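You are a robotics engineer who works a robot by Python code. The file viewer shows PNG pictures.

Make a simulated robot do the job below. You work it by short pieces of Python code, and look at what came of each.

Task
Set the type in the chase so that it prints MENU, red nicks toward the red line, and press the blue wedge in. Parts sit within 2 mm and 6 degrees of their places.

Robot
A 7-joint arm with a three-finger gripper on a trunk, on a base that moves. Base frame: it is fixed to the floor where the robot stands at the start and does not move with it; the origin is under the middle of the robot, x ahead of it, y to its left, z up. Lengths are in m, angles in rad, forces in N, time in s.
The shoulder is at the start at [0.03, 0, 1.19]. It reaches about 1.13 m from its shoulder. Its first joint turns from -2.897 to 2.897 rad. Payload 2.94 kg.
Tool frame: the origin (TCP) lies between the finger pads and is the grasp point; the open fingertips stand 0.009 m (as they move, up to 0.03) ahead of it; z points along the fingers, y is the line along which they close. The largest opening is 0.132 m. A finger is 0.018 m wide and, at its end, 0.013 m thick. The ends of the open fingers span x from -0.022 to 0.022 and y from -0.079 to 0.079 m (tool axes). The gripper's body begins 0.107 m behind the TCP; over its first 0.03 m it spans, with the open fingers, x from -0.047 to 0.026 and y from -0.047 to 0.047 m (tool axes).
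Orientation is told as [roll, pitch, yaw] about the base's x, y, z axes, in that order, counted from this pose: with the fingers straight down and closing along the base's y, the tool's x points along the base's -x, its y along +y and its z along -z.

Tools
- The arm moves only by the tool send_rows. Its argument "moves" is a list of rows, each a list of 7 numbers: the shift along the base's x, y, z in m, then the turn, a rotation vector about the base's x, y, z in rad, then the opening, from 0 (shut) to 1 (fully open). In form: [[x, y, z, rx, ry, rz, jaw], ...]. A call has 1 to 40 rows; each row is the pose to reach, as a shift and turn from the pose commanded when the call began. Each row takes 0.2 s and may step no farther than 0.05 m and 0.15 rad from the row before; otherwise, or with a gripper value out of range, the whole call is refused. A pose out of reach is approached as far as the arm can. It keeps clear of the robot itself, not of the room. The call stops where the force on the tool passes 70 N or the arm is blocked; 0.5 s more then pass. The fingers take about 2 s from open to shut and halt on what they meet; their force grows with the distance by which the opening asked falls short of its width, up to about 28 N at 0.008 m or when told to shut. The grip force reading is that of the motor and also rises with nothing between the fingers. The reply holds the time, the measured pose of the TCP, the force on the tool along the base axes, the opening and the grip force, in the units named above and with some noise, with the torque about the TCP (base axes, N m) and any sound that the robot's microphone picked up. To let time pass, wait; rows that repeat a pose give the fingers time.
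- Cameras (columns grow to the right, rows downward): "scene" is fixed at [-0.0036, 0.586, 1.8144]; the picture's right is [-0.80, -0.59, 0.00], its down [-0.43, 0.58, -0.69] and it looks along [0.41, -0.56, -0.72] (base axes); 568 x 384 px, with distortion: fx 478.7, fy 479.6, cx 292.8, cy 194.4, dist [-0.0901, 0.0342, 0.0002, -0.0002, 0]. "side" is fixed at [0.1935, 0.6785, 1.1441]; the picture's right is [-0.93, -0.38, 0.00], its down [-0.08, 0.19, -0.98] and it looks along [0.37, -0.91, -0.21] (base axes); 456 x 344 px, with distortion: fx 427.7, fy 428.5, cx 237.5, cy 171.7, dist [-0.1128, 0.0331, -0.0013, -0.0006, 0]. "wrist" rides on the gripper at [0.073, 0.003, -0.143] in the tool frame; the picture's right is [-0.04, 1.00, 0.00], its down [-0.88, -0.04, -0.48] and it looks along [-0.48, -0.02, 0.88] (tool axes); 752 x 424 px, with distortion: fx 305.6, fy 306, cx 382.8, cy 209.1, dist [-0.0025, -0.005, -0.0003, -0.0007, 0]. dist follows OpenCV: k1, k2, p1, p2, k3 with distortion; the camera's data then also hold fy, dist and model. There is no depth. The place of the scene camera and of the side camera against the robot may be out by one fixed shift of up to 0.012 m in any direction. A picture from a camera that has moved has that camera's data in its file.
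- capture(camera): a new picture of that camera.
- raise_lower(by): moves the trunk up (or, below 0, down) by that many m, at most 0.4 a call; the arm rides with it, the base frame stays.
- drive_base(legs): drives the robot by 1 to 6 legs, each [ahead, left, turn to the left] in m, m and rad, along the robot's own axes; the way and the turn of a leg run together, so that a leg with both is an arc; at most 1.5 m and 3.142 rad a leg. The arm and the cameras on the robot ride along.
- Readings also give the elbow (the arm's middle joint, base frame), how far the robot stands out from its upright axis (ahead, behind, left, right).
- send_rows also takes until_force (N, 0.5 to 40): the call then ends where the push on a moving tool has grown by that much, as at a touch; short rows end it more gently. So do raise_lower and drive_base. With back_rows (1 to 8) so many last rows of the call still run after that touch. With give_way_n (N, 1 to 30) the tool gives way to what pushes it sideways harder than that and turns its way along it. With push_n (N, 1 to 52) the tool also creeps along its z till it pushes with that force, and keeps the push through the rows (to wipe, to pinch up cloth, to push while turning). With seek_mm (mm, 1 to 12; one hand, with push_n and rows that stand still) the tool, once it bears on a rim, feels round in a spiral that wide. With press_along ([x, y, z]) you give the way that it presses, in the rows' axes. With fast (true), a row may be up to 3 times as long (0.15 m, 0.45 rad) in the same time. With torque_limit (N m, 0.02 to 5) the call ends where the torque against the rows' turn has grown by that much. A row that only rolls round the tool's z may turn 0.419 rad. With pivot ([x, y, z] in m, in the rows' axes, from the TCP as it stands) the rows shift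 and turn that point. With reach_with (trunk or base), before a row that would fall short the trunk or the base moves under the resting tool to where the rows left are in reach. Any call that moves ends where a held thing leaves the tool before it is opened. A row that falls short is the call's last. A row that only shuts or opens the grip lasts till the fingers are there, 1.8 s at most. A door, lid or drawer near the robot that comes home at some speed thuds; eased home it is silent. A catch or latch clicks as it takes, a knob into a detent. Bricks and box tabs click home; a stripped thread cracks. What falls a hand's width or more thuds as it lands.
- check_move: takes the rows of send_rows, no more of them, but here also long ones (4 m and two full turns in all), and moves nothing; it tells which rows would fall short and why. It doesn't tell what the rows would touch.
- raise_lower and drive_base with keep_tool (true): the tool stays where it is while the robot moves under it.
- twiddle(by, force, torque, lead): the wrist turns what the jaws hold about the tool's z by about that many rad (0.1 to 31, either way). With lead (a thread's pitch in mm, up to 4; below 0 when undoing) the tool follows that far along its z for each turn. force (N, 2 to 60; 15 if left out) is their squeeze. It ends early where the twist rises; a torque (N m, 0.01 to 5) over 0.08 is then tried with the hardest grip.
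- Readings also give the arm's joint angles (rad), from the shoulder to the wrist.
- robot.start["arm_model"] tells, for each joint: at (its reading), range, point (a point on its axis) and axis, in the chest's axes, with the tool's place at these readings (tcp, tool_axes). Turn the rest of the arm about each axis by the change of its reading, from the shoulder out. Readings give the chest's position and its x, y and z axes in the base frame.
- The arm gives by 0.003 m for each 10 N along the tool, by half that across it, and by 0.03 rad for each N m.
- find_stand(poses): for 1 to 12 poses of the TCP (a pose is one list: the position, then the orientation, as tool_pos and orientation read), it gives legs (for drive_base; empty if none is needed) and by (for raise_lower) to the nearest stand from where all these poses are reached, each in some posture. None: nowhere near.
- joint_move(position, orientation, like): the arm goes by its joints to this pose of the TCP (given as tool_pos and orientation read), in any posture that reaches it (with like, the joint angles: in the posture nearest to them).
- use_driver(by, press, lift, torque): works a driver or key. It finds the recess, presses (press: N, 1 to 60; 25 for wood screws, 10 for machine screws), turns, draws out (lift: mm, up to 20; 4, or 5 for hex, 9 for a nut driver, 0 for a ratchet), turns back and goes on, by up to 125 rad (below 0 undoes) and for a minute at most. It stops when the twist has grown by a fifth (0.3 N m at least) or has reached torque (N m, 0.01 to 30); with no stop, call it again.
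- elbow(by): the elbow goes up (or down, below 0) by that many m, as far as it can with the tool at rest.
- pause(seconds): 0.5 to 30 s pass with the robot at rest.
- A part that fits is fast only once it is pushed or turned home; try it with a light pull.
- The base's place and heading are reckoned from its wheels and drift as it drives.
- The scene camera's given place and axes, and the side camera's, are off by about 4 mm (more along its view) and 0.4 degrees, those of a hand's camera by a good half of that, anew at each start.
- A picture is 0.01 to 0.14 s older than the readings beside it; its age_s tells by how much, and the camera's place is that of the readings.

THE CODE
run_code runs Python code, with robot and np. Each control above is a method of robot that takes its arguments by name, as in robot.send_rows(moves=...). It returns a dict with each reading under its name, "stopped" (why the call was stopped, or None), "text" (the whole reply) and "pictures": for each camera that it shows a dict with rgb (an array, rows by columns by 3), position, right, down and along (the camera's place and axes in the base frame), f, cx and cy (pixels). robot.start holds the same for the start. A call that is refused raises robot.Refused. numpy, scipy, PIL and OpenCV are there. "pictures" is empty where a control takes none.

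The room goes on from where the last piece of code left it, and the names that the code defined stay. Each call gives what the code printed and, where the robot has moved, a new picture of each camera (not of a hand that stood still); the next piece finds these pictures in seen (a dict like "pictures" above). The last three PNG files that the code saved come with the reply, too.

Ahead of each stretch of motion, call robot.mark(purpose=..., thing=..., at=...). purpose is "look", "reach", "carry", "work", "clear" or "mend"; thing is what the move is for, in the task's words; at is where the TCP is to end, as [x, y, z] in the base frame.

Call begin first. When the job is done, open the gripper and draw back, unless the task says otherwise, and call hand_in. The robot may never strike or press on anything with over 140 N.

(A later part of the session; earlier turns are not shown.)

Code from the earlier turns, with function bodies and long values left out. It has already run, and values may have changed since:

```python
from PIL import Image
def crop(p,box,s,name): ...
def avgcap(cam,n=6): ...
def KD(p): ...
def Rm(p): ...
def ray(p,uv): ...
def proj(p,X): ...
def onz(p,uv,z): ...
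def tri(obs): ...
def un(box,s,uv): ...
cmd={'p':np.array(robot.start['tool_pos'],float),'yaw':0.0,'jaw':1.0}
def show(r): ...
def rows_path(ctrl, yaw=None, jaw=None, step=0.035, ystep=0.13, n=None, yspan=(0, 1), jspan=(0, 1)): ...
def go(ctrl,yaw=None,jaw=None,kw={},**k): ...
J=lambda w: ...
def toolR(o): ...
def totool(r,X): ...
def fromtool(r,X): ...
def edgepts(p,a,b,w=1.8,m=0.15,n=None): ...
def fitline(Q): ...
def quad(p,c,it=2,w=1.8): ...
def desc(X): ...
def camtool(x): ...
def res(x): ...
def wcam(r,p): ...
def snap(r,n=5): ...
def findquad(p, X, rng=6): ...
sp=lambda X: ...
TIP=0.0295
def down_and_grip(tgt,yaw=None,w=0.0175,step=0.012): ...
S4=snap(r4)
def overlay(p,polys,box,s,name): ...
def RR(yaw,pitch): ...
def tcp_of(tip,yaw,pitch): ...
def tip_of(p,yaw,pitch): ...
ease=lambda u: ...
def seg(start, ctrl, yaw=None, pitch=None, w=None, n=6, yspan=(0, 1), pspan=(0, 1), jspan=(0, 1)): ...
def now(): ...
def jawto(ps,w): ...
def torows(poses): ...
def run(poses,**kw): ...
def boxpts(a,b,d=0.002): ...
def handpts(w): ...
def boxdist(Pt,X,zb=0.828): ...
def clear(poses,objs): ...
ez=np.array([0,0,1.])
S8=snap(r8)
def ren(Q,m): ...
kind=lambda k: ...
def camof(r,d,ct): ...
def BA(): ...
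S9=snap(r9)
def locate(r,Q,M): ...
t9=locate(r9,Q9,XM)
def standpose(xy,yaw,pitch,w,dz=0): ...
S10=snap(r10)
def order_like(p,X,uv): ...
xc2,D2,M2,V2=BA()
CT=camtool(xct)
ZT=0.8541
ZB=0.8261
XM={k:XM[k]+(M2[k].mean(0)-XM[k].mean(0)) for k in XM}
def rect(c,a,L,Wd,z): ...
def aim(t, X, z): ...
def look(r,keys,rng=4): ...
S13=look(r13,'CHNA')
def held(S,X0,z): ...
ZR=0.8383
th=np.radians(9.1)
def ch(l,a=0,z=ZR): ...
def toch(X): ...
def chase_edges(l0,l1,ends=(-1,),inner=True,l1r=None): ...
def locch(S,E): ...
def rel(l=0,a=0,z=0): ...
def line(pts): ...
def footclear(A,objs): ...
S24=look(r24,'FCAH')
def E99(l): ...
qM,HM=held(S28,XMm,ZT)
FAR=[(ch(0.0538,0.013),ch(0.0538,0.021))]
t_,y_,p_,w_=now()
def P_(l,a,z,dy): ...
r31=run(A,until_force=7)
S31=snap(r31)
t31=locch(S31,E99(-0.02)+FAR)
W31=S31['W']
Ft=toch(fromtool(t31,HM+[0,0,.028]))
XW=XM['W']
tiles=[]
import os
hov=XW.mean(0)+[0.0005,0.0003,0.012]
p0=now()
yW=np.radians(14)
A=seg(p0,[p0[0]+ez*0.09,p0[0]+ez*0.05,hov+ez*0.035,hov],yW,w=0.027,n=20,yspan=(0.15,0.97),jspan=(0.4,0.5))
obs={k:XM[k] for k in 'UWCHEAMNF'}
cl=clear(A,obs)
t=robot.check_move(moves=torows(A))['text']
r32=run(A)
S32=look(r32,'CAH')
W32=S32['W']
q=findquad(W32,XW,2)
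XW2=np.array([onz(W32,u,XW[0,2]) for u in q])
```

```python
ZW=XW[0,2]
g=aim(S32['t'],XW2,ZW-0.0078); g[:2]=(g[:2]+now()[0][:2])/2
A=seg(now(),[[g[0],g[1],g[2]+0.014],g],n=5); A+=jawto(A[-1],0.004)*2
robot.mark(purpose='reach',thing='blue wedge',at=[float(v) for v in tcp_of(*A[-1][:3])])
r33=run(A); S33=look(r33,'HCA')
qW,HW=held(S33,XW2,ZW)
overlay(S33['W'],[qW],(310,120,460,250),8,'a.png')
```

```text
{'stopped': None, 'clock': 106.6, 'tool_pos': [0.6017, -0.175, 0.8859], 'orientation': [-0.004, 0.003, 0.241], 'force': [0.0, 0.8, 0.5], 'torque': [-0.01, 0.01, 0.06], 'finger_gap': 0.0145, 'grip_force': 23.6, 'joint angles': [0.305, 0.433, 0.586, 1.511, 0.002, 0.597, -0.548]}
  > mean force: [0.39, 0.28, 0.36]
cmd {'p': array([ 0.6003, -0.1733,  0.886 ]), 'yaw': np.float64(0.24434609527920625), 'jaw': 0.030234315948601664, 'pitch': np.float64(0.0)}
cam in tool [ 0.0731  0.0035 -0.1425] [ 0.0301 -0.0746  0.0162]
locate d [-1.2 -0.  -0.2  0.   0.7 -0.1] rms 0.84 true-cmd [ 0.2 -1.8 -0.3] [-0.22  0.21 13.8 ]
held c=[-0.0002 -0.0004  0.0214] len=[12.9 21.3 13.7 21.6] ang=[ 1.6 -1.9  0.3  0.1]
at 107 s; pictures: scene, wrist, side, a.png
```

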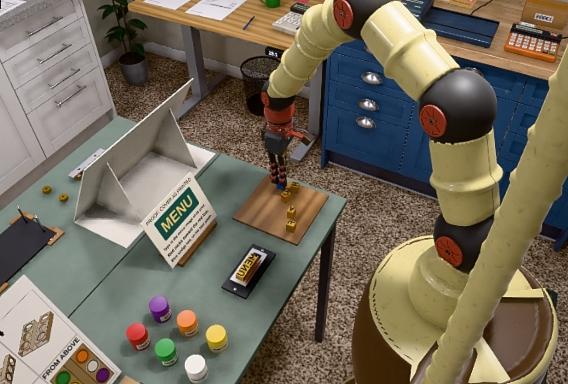

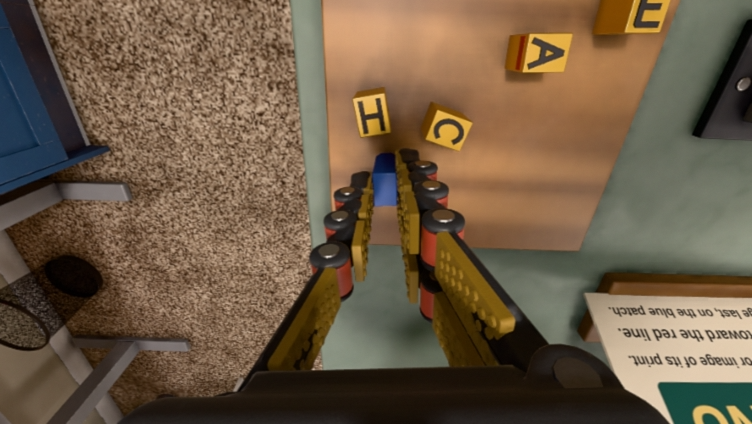

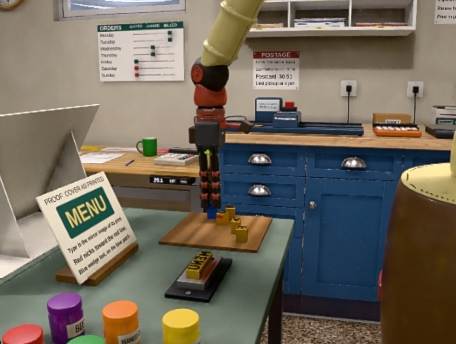

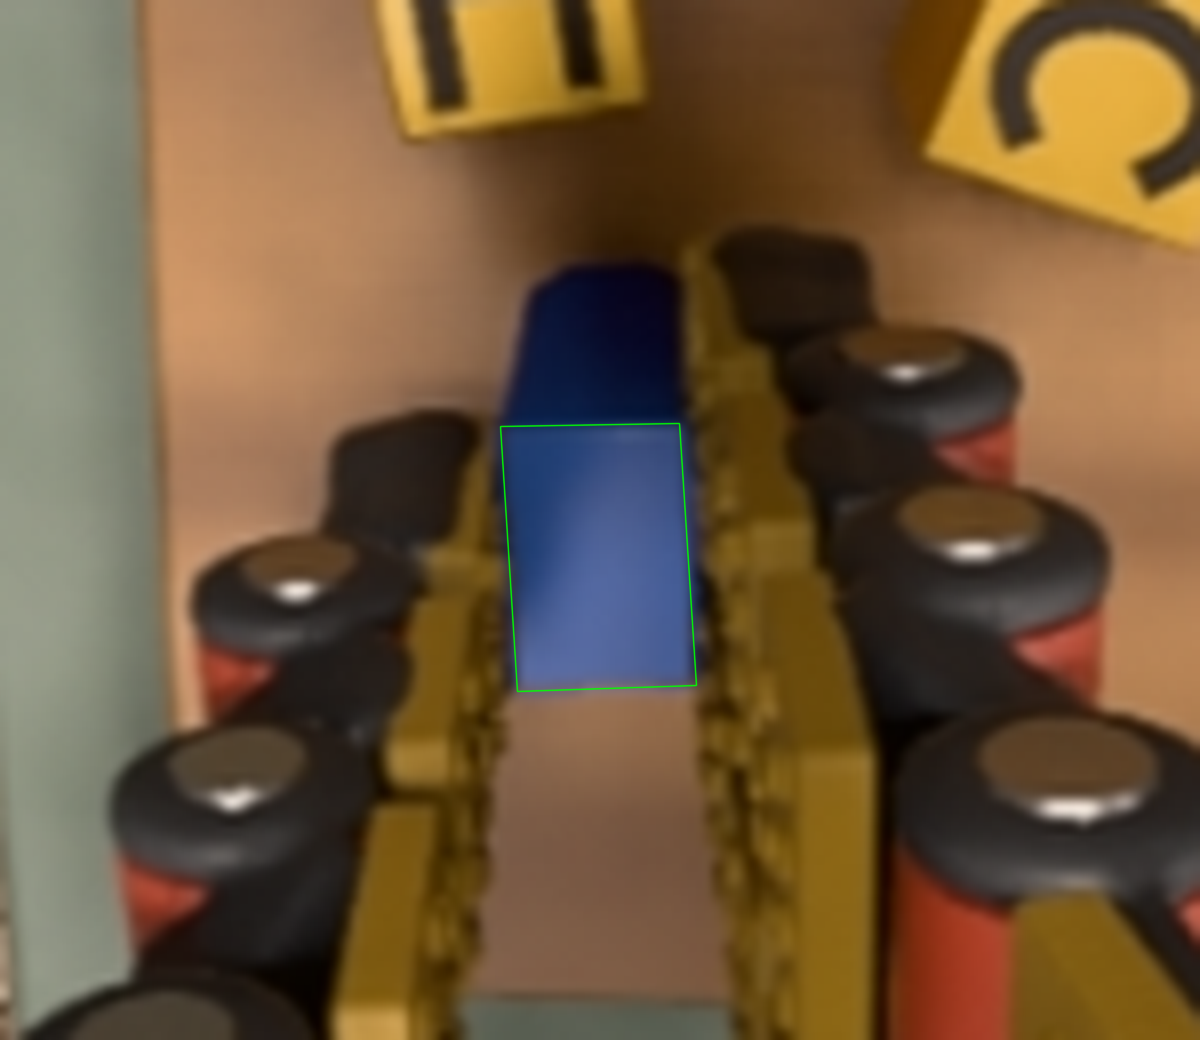

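```python
del XM['W']
OFF=np.array([0.0004,0.0006,-0.0002])
hov=ch(-0.0395,0,0.873)-OFF; p0=now()
A=seg(p0,[p0[0]+ez*0.055,[0.615,-0.11,0.885],hov+[0.01,-0.025,0.02],hov+[0,-0.001,0.004]],th,n=17,yspan=(0.2,0.9))
A+=seg(A[-1],[hov],n=2)
obs={k:XM[k] for k in 'MCHAF'}
F=boxpts([-.011,-.0072,.03],[.011,.0072,.0595],.003)
fc={k:round(float(min(boxdist(F@toolR([0,p,y]).T+tcp_of(t,y,p),X) for t,y,p,w in A))*1000,1) for k,X in {**obs,'out':XM['out']}.items()}
cl=clear([(a[0],a[1],a[2],.0145) for a in A],obs); print(cl,fc)
t=robot.check_move(moves=torows(A))['text']; print(t); assert t.startswith('every') and min(fc.values())>3 and min(cl.values())>2.5
robot.mark(purpose='carry',thing='blue wedge',at=[float(v) for v in ch(-0.0366,0,0.890)])
r34=run(A); S34=snap(r34); W34=S34['W']
overlay(W34,[qW,proj(W34,XM['in']),proj(W34,XM['out'])]+[proj(W34,XM[k]) for k in 'UNEM'],(310,100,560,230),6,'a.png')
```

```text
{'M': 18.6, 'C': 10.4, 'H': 14.1, 'A': 51.9, 'F': 55.2, 'board': 35.4} {'M': 3.8, 'C': 13.1, 'H': 19.2, 'A': 44.0, 'F': 49.6, 'out': 4.5}
every row is in reach
{'stopped': None, 'clock': 111.5, 'tool_pos': [0.4989, 0.0551, 0.9022], 'orientation': [-0.001, 0.004, 0.158], 'force': [-1.0, 0.8, 0.3], 'torque': [0.01, 0.01, 0.0], 'finger_gap': 0.0145, 'grip_force': 23.9, 'joint angles': [-0.12, 0.162, 0.689, 1.827, 0.0, 0.45, -0.037]}
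cmd {'p': array([0.4986, 0.0576, 0.9027]), 'yaw': np.float64(0.158824961931484), 'jaw': np.float64(0.030234315948601664), 'pitch': np.float64(0.0)}
cam in tool [ 0.0715  0.0041 -0.1431] [ 0.0106 -0.0559 -0.1458]
at 112 s; pictures: scene, wrist, side, a.png
```

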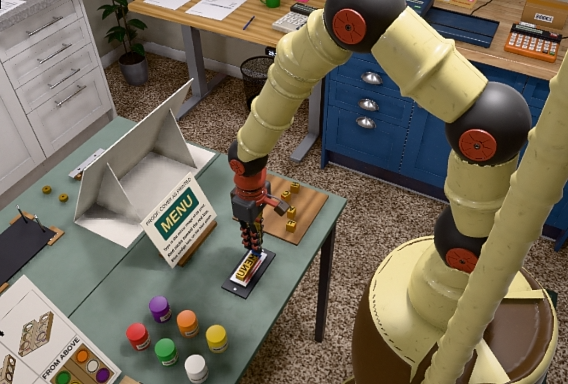

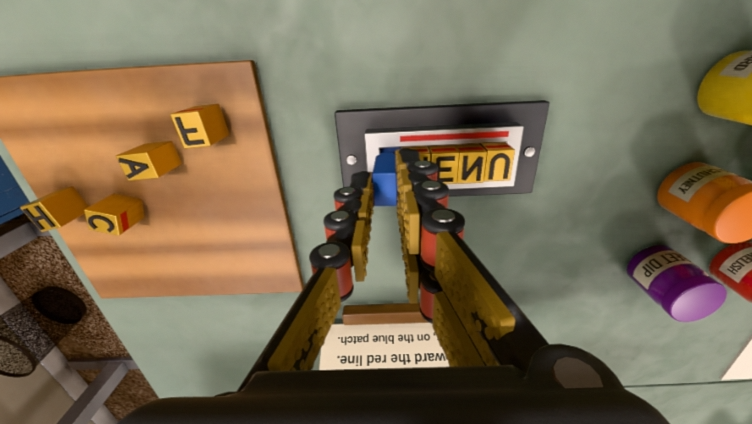

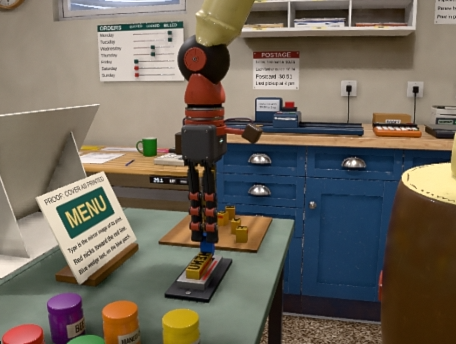

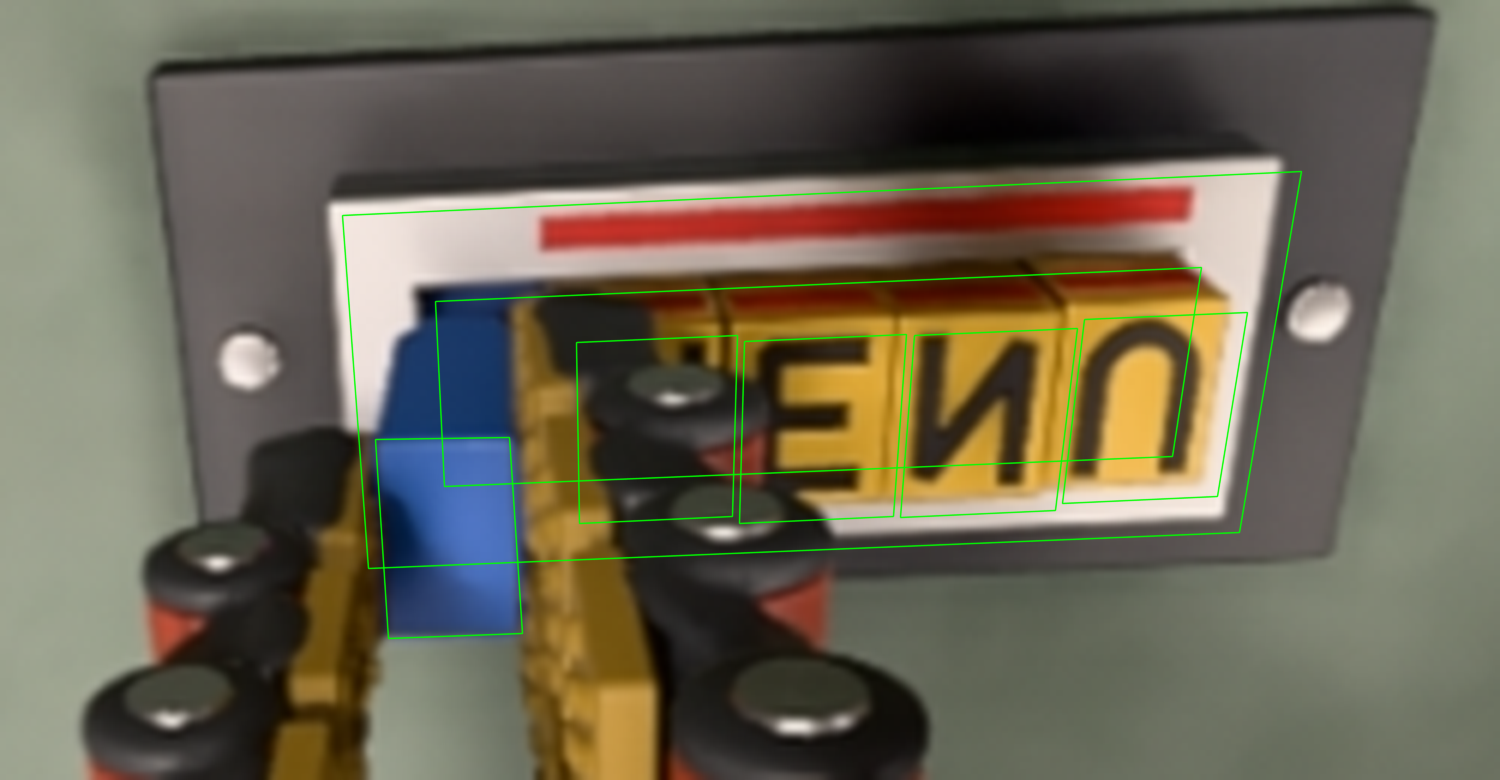

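```python
EW=[(ch(-0.052,-0.0222),ch(0,-0.0222)),(ch(0,-0.0222),ch(0.052,-0.0222)),(ch(0.008,0.0222),ch(0.052,0.0222)),(ch(0.0538,-0.021),ch(0.0538,0.021)),(ch(-0.0538,-0.021),ch(-0.0538,0.002)),(ch(-0.043,-0.0118),ch(-0.034,-0.0118))]
t34=locch(S34,EW); W34=S34['W']
HW0=HW-[0,HW[:,1].mean(),0]
Ft=toch(fromtool(t34,HW0+[0,0,.038])); print('foot',Ft.mean(0),Ft)
print('foot edge seen',toch([onz(W34,un((310,100),6,u),ZR+Ft[:,2].mean()/1000) for u in [(430,318),(492,315)]]))
print('foot edge on board, tool',totool(S33['t'],[onz(S33['W'],un((310,120),8,u),ZB) for u in [(572,265),(655,261)]]))
overlay(W34,[qW,proj(W34,XM['in']),proj(W34,XM['out']),proj(W34,fromtool(t34,HW0+[0,0,.038]))]+[proj(W34,XM[k]) for k in 'UNEM'],(340,110,540,220),7,'a.png')
crop(S34['side'],(170,220,240,290),14,'b.png')
```

```text
d [ 1.2  2.1  0.6  0.4 -0.5 -0.2] edge res px [0.14, 0.1, -0.13, -0.02, 0.03, -0.16] true-cmd [ 1.6 -0.5  0.1] [-0.04  0.2   9.04]
tip in chase [-40.756    0.8829  34.9733]
foot [-40.7757   0.9738   5.0346] [[-47.3935  -9.9215   5.0113]
 [-34.4558  -9.5385   5.0524]
 [-33.7836  11.7222   5.059 ]
 [-47.47    11.6331   5.0156]]
foot edge seen [[-42.7972  -9.4676   5.0346]
 [-35.6909  -9.4908   5.0346]]
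foot edge on board, tool [[ 0.0101 -0.0022  0.0597]
 [ 0.0102  0.005   0.0596]]
at 112 s; pictures: a.png, b.png
```

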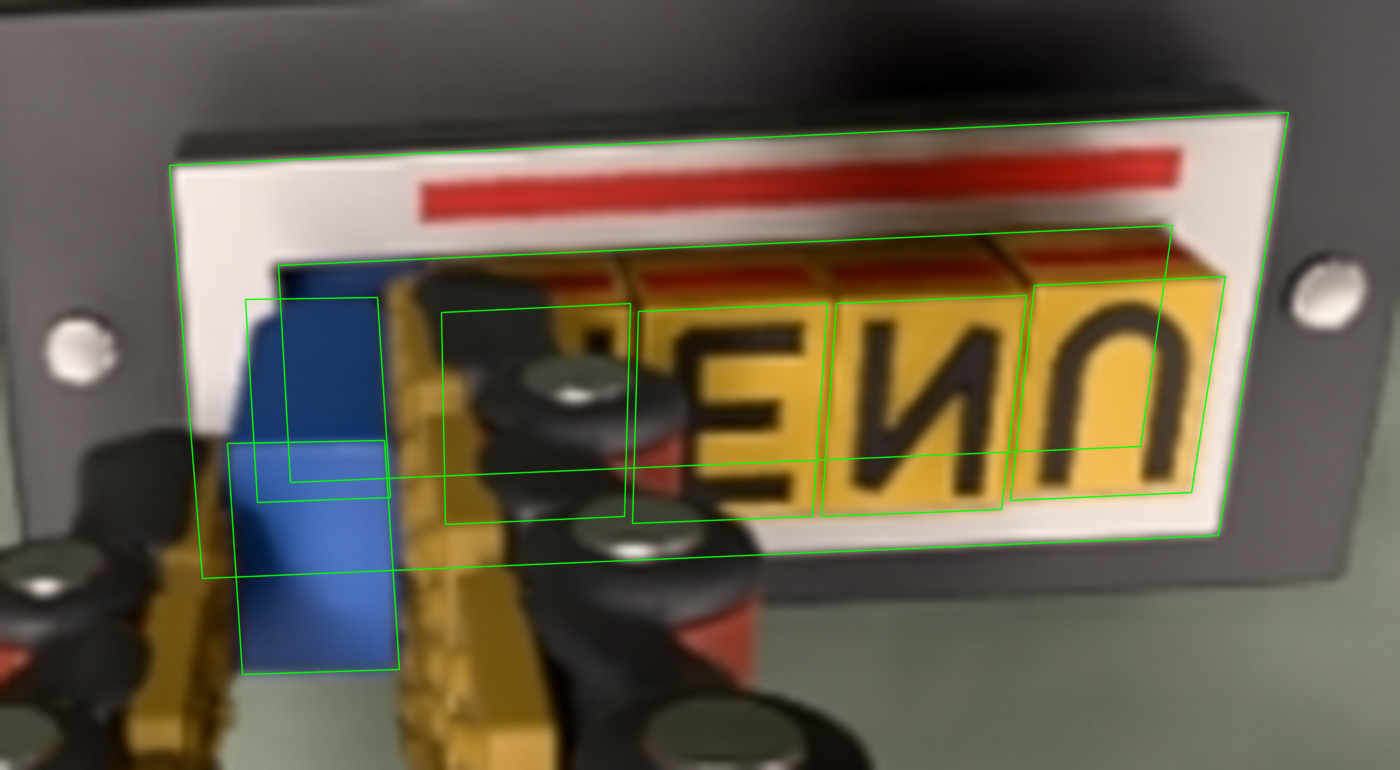

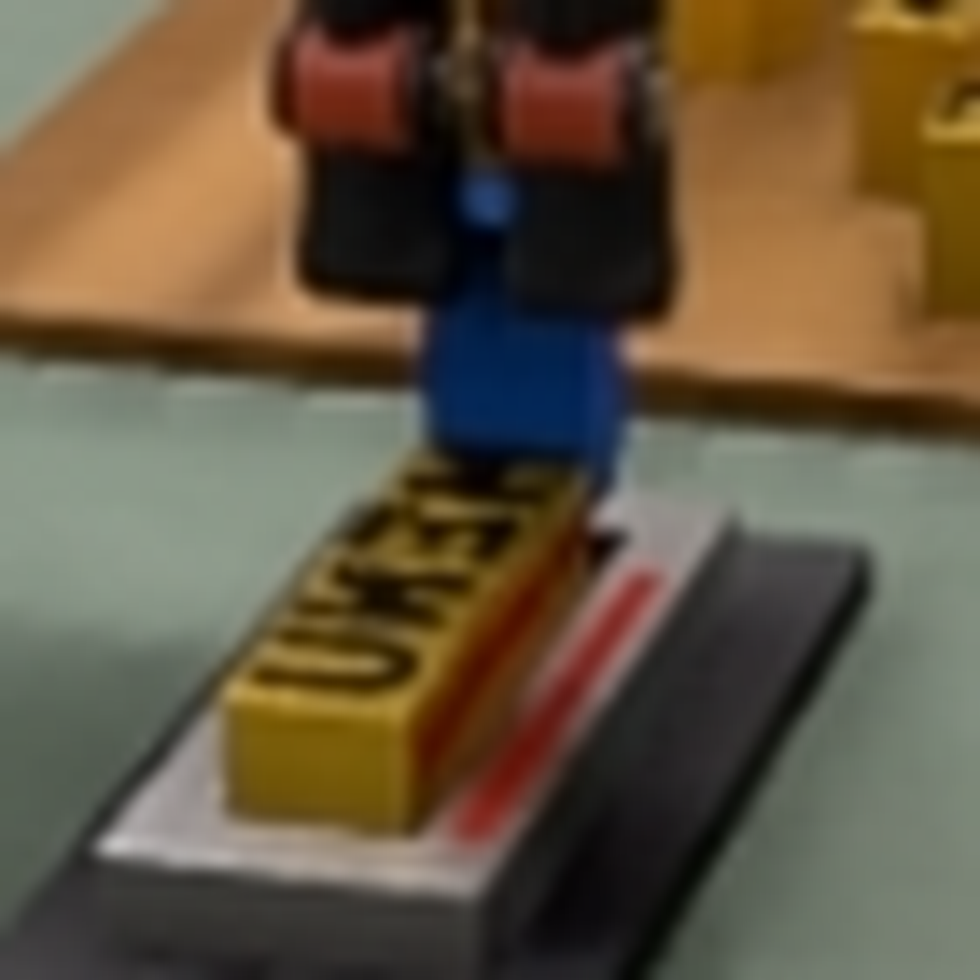

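```python
A=line([rel(1.4,-0.6,-0.8),rel(2.4,-1.0,-2),rel(2.5,-1.0,-3.5),rel(2.5,-1.0,-5.2),rel(2.5,-1.0,-7.2),rel(2.5,-1.0,-9.2)]); A+=[A[-1]]*2
r35=run(A,until_force=5); S35=snap(r35)
t35=locch(S35,EW[:5]); W35=S35['W']
HF=HW0+[0,0.0014,.038]
Ft=toch(fromtool(t35,HF)); print('foot',Ft.mean(0))
overlay(W35,[qW,proj(W35,XM['out'])]+[proj(W35,XM[k]) for k in 'UNE'],(340,110,540,220),7,'a.png')
```

```text
{'stopped': None, 'clock': 113.3, 'tool_pos': [0.4977, 0.0597, 0.8946], 'orientation': [-0.001, 0.002, 0.158], 'force': [0.5, -0.5, -0.6], 'torque': [0.02, 0.0, 0.0], 'finger_gap': 0.014, 'grip_force': 23.7, 'joint angles': [-0.127, 0.175, 0.7, 1.824, -0.002, 0.429, -0.026]}
  > mean force: [0.02, 0.21, -0.34]
cmd {'p': array([0.4972, 0.06  , 0.8935]), 'yaw': np.float64(0.158824961931484), 'jaw': np.float64(0.030234315948601664), 'pitch': np.float64(0.0)}
cam in tool [ 0.0724  0.0027 -0.1422] [ 0.0247 -0.0696 -0.0976]
d [-0.   0.4 -0.9 -0.3 -0.2 -1.5] edge res px [0.02, 0.01, -0.04, -0.06, -0.01] true-cmd [0.5 0.1 0.2] [-0.08  0.1   8.96]
tip in chase [-37.5359  -1.0406  25.9464]
foot [-36.1759  -0.8978  -3.994 ]
at 113 s; pictures: scene, wrist, side, a.png
```

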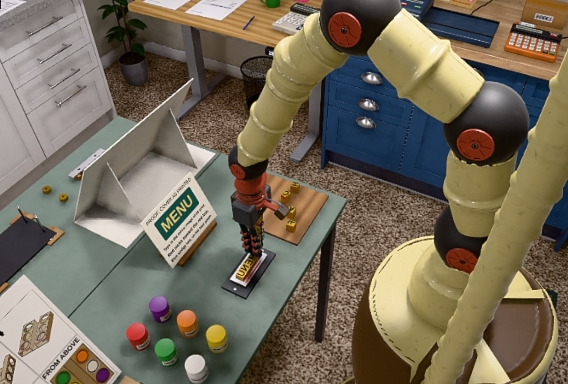

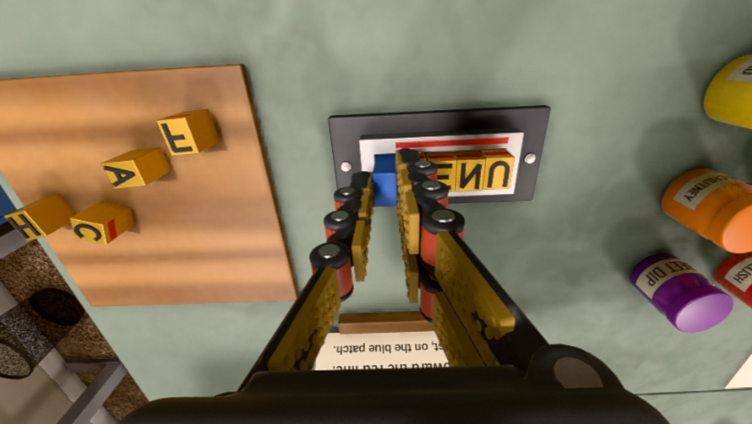

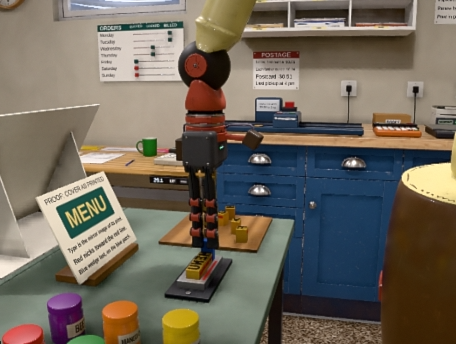

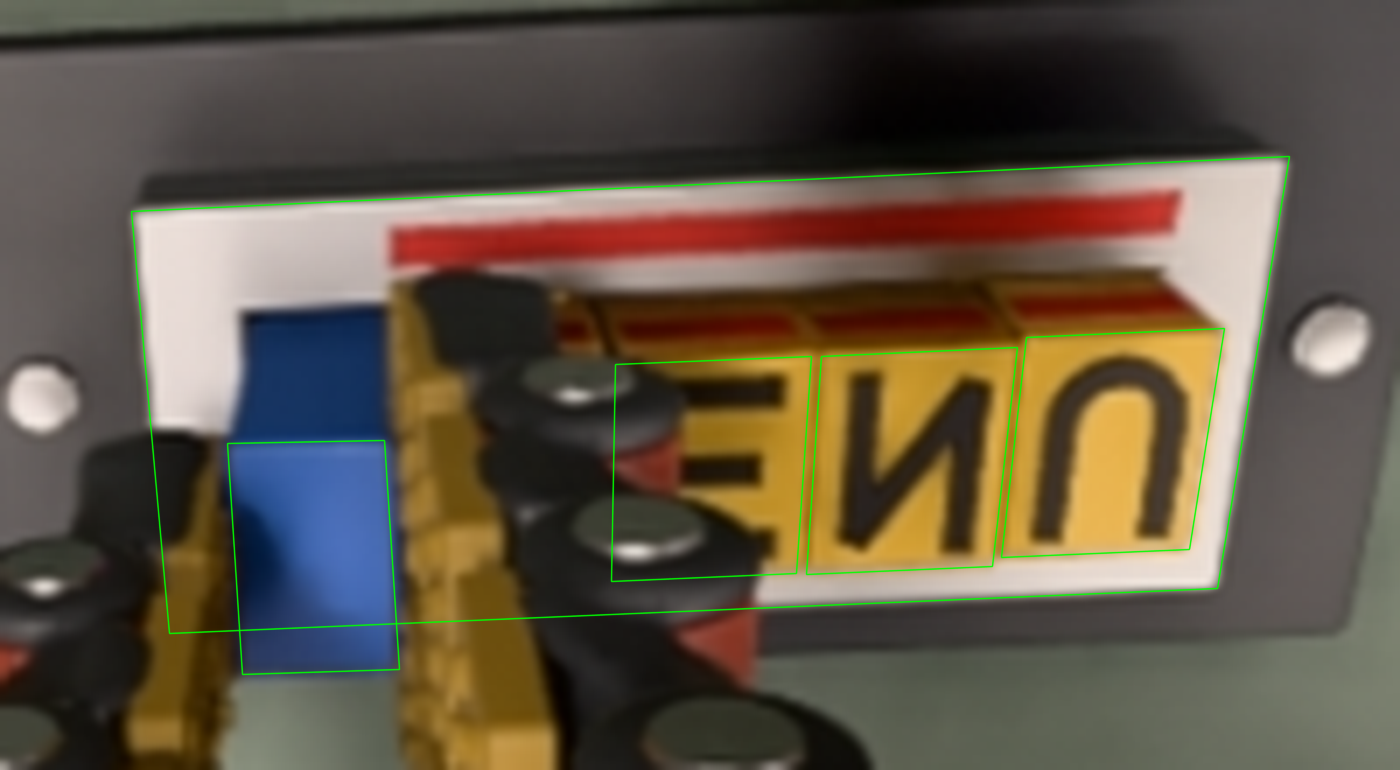

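```python
zs=[1,2.2,3.4,4.6,5.8,7,8.2,9.4,10.6,11.8,13]
A=line([rel(min(0.4,0.2*z),min(0.6,0.3*z),-z) for z in zs]); A+=[A[-1]]*2
robot.mark(purpose='work',thing='blue wedge',at=[float(v) for v in cmd['p']-ez*0.008])
r36=run(A,until_force=15); print(r36['text']); S36=snap(r36)
EW2=[(ch(-0.052,-0.0222),ch(-0.034,-0.0222)),(ch(-0.01,-0.0222),ch(0.052,-0.0222)),(ch(0.02,0.0222),ch(0.052,0.0222)),EW[3],(ch(-0.0538,-0.021),ch(-0.0538,-0.004))]
t36=locch(S36,EW2); W36=S36['W']
HF=HW0+[0,0,.038]
print('foot',toch(fromtool(t36,HF)).mean(0))
overlay(W36,[qW,proj(W36,XM['out'])]+[proj(W36,XM[k]) for k in 'UNE'],(340,110,540,220),7,'a.png')
crop(S36['side'],(170,220,240,290),14,'b.png')
```

```text
{'stopped': None, 'clock': 116.1, 'tool_pos': [0.4972, 0.0605, 0.8855], 'orientation': [0.001, 0.004, 0.159], 'force': [-2.4, -0.8, 13.1], 'torque': [0.17, 0.09, 0.06], 'finger_gap': 0.014, 'grip_force': 23.6, 'joint angles': [-0.127, 0.195, 0.705, 1.81, 0.003, 0.419, -0.033]}
  > mean force: [-3.24, 0.16, 12.93]
cmd {'p': array([0.4977, 0.0604, 0.8805]), 'yaw': np.float64(0.158824961931484), 'jaw': np.float64(0.030234315948601664), 'pitch': np.float64(0.0)}
clock: 116.1
tool_pos: [0.4972, 0.0605, 0.8855]
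orientation: [0.001, 0.004, 0.159]
force: [-2.4, -0.8, 13.1]
mean force: [-3.24, 0.16, 12.93]
torque: [0.17, 0.09, 0.06]
finger_gap: 0.014
grip_force: 23.6
joint angles: [-0.127, 0.195, 0.705, 1.81, 0.003, 0.419, -0.033]
elbow: [0.2747, 0.03, 1.5181]
joints allow a turn about the tool's z of: [2.967, -2.967]
trunk travel left (down, up): [-0.256, 0.284]
robot x, y, heading: [0.001, 0.0004, 0.0]
stands out: [0.554, 0.269, 0.276, 0.27]
chest position: [0.0188, 0.0011, 1.1928]
chest axes: [[0.9999, 0.0, -0.0156], [0.0, 1.0, -0.0013], [0.0156, 0.0012, 0.9999]]
cam in tool [ 0.0709  0.0032 -0.1421] [ 0.1143 -0.079  -0.1517]
d [ 1.   0.4 -0.2 -0.  -0.4 -0.5] edge res px [-0.01, 0.06, -0.07, -0.04, 0.04] true-cmd [0.5 0.5 4.8] [0.05 0.21 9.08]
tip in chase [-36.7036  -0.3946  17.521 ]
foot [-36.6764  -0.3089 -12.4178]
at 116 s; pictures: scene, wrist, side, a.png, b.png
```

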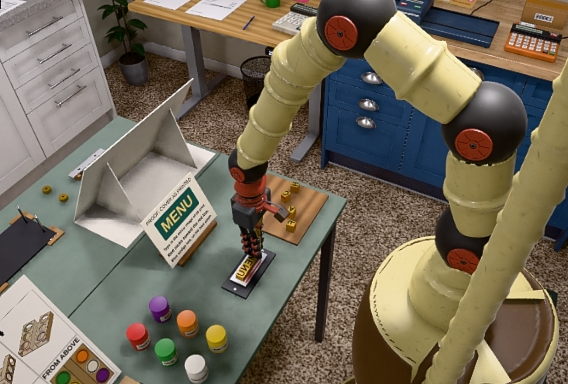

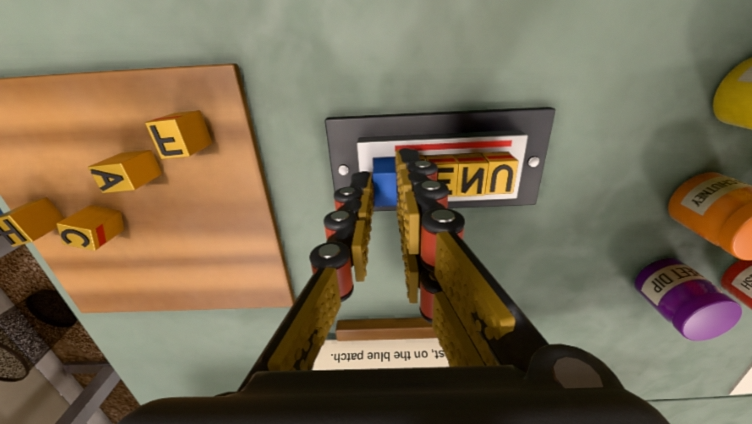

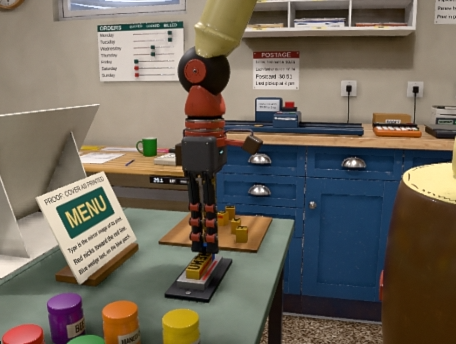

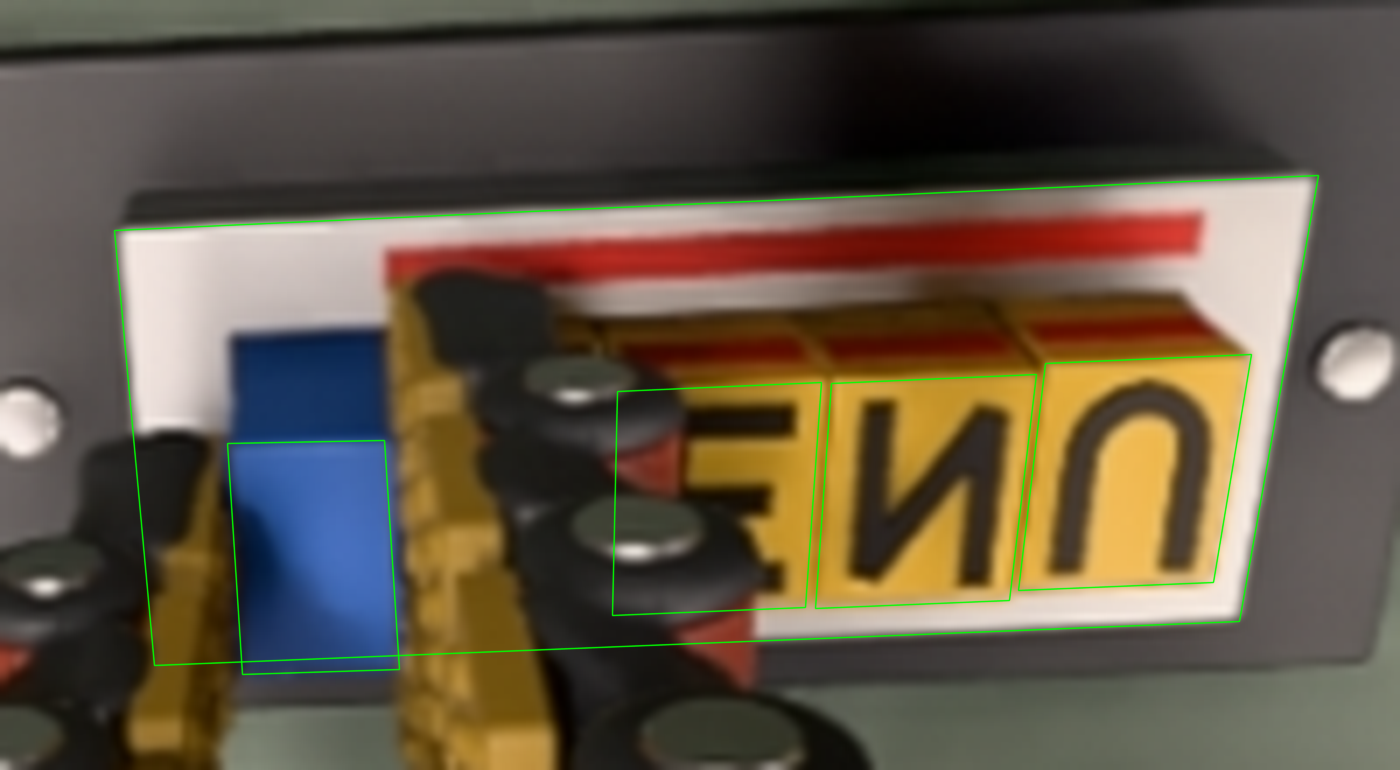

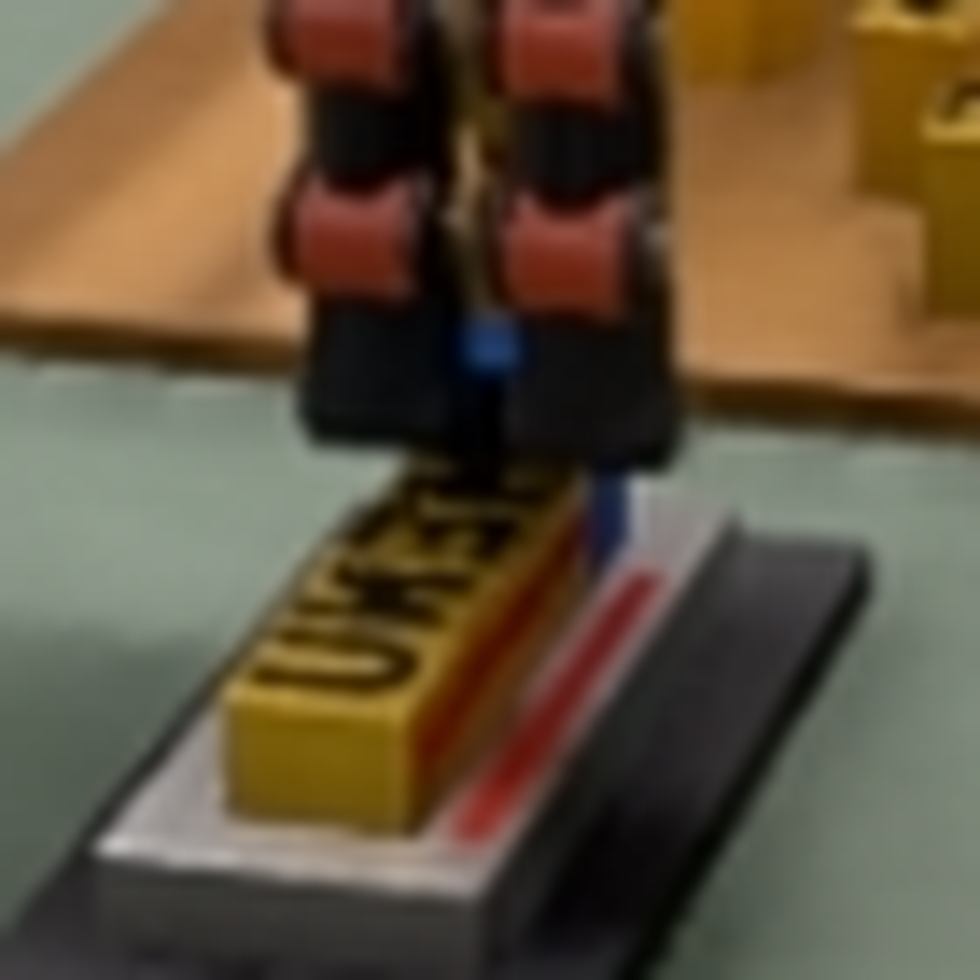

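```python
A=line([rel(0,-0.1,z) for z in (1.5,3,4.3,5.3,6.0,6.6)]); A+=[A[-1]]*3
robot.mark(purpose='work',thing='blue wedge',at=[float(v) for v in tcp_of(*A[-1][:3])])
r37=run(A); S37=snap(r37)
t37=locch(S37,EW2); W37=S37['W']
print('foot',toch(fromtool(t37,HF)).mean(0))
overlay(W37,[qW,proj(W36,XM['out'])]+[proj(W37,XM[k]) for k in 'UNE'],(340,110,540,220),7,'a.png')
```

```text
{'stopped': None, 'clock': 118.0, 'tool_pos': [0.4993, 0.0602, 0.8873], 'orientation': [-0.004, 0.003, 0.156], 'force': [0.1, 0.5, -0.5], 'torque': [-0.02, 0.04, -0.02], 'finger_gap': 0.014, 'grip_force': 23.8, 'joint angles': [-0.131, 0.188, 0.705, 1.815, -0.01, 0.421, -0.016]}
  > mean force: [0.01, -0.18, -0.04]
cmd {'p': array([0.4976, 0.0604, 0.8871]), 'yaw': np.float64(0.158824961931484), 'jaw': np.float64(0.030234315948601664), 'pitch': np.float64(0.0)}
cam in tool [ 0.0735  0.0028 -0.1427] [ 0.1041 -0.1351 -0.0541]
d [-0.6  0.9 -0.4 -0.1 -0.3  0.7] edge res px [-0.01, 0.08, -0.08, -0.05, 0.06] true-cmd [ 1.1  0.6 -0.2] [-0.24  0.15  8.98]
tip in chase [-36.8035   0.0847  19.0765]
foot [-36.9293   0.198  -10.8619]
at 118 s; pictures: scene, wrist, side, a.png
```

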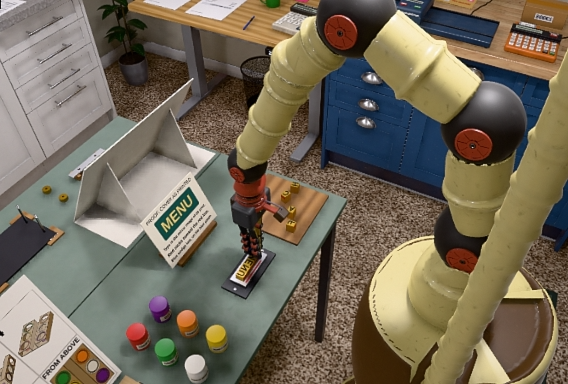

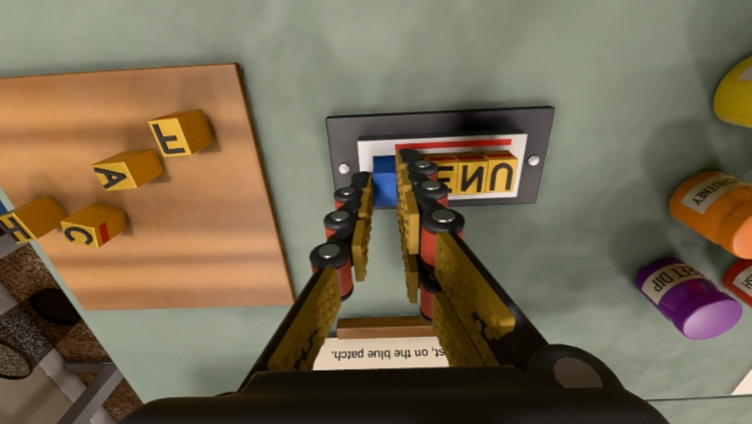

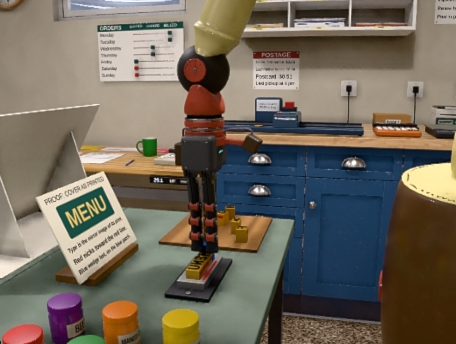

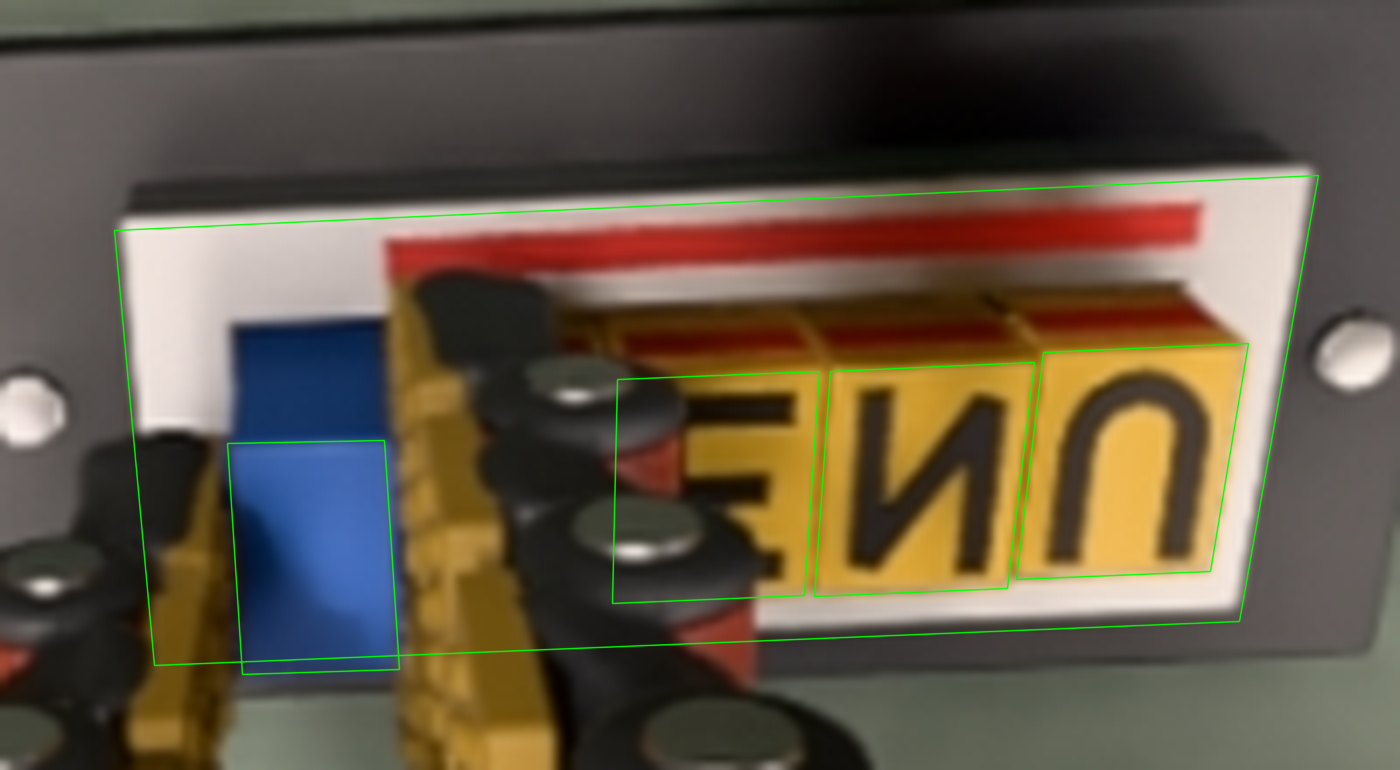

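```python
robot.mark(purpose='mend',thing='blue wedge',at=[float(v) for v in cmd['p']+ez*0.0015])
A=line([rel(0,0,-0.7),rel(0,0,-1.2)]); A+=jawto(A[-1],0.020)
A+=seg(A[-1],[rel(0,-0.1,1.5)],n=2); A+=[A[-1]]; A+=jawto(A[-1],0.004)*2
r38=run(A); S38=snap(r38); t38=locch(S38,EW2); W38=S38['W']
XWs=rect(ch(-0.0368,0),th,.0212,.0136,ZW)
qW2,HW2=held(S38,XWs,ZW); print(toch(fromtool(t38,HW2)))
overlay(W38,[qW2,proj(W38,XM['out'])]+[proj(W38,XM[k]) for k in 'UNE'],(340,110,540,220),7,'a.png')
crop(S38['side'],(170,220,240,290),14,'b.png')
```

```text
{'stopped': None, 'clock': 120.7, 'tool_pos': [0.4983, 0.0589, 0.8879], 'orientation': [-0.004, 0.004, 0.156], 'force': [-0.3, -0.2, 0.4], 'torque': [-0.01, 0.01, 0.0], 'finger_gap': 0.014, 'grip_force': 24.2, 'joint angles': [-0.131, 0.185, 0.703, 1.817, -0.01, 0.424, -0.017]}
  > mean force: [-0.22, 0.15, -0.09]
cmd {'p': array([0.4975, 0.0604, 0.8886]), 'yaw': np.float64(0.158824961931484), 'jaw': 0.030234315948601664, 'pitch': np.float64(0.0)}
cam in tool [ 0.0717  0.0035 -0.1432] [ 0.0257 -0.1515 -0.0437]
d [ 0.2  1.8  0.7  0.6 -0.4  1. ] edge res px [-0.01, 0.09, -0.1, 0.01, 0.0] true-cmd [ 1.   0.3 -0. ] [-0.2  0.2  9. ]
tip in chase [-37.1467  -0.1356  20.8001]
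held c=[-0.0005 -0.0002  0.0243] len=[13.3 21.4 13.9 21.3] ang=[ 0.8 -1.4  1.2  0.2]
[[-44.0726 -10.3639  25.9761]
 [-30.7374 -10.1443  25.9761]
 [-30.2353  11.2257  25.9761]
 [-44.1815  10.9114  25.9761]]
at 121 s; pictures: scene, wrist, side, a.png, b.png
```

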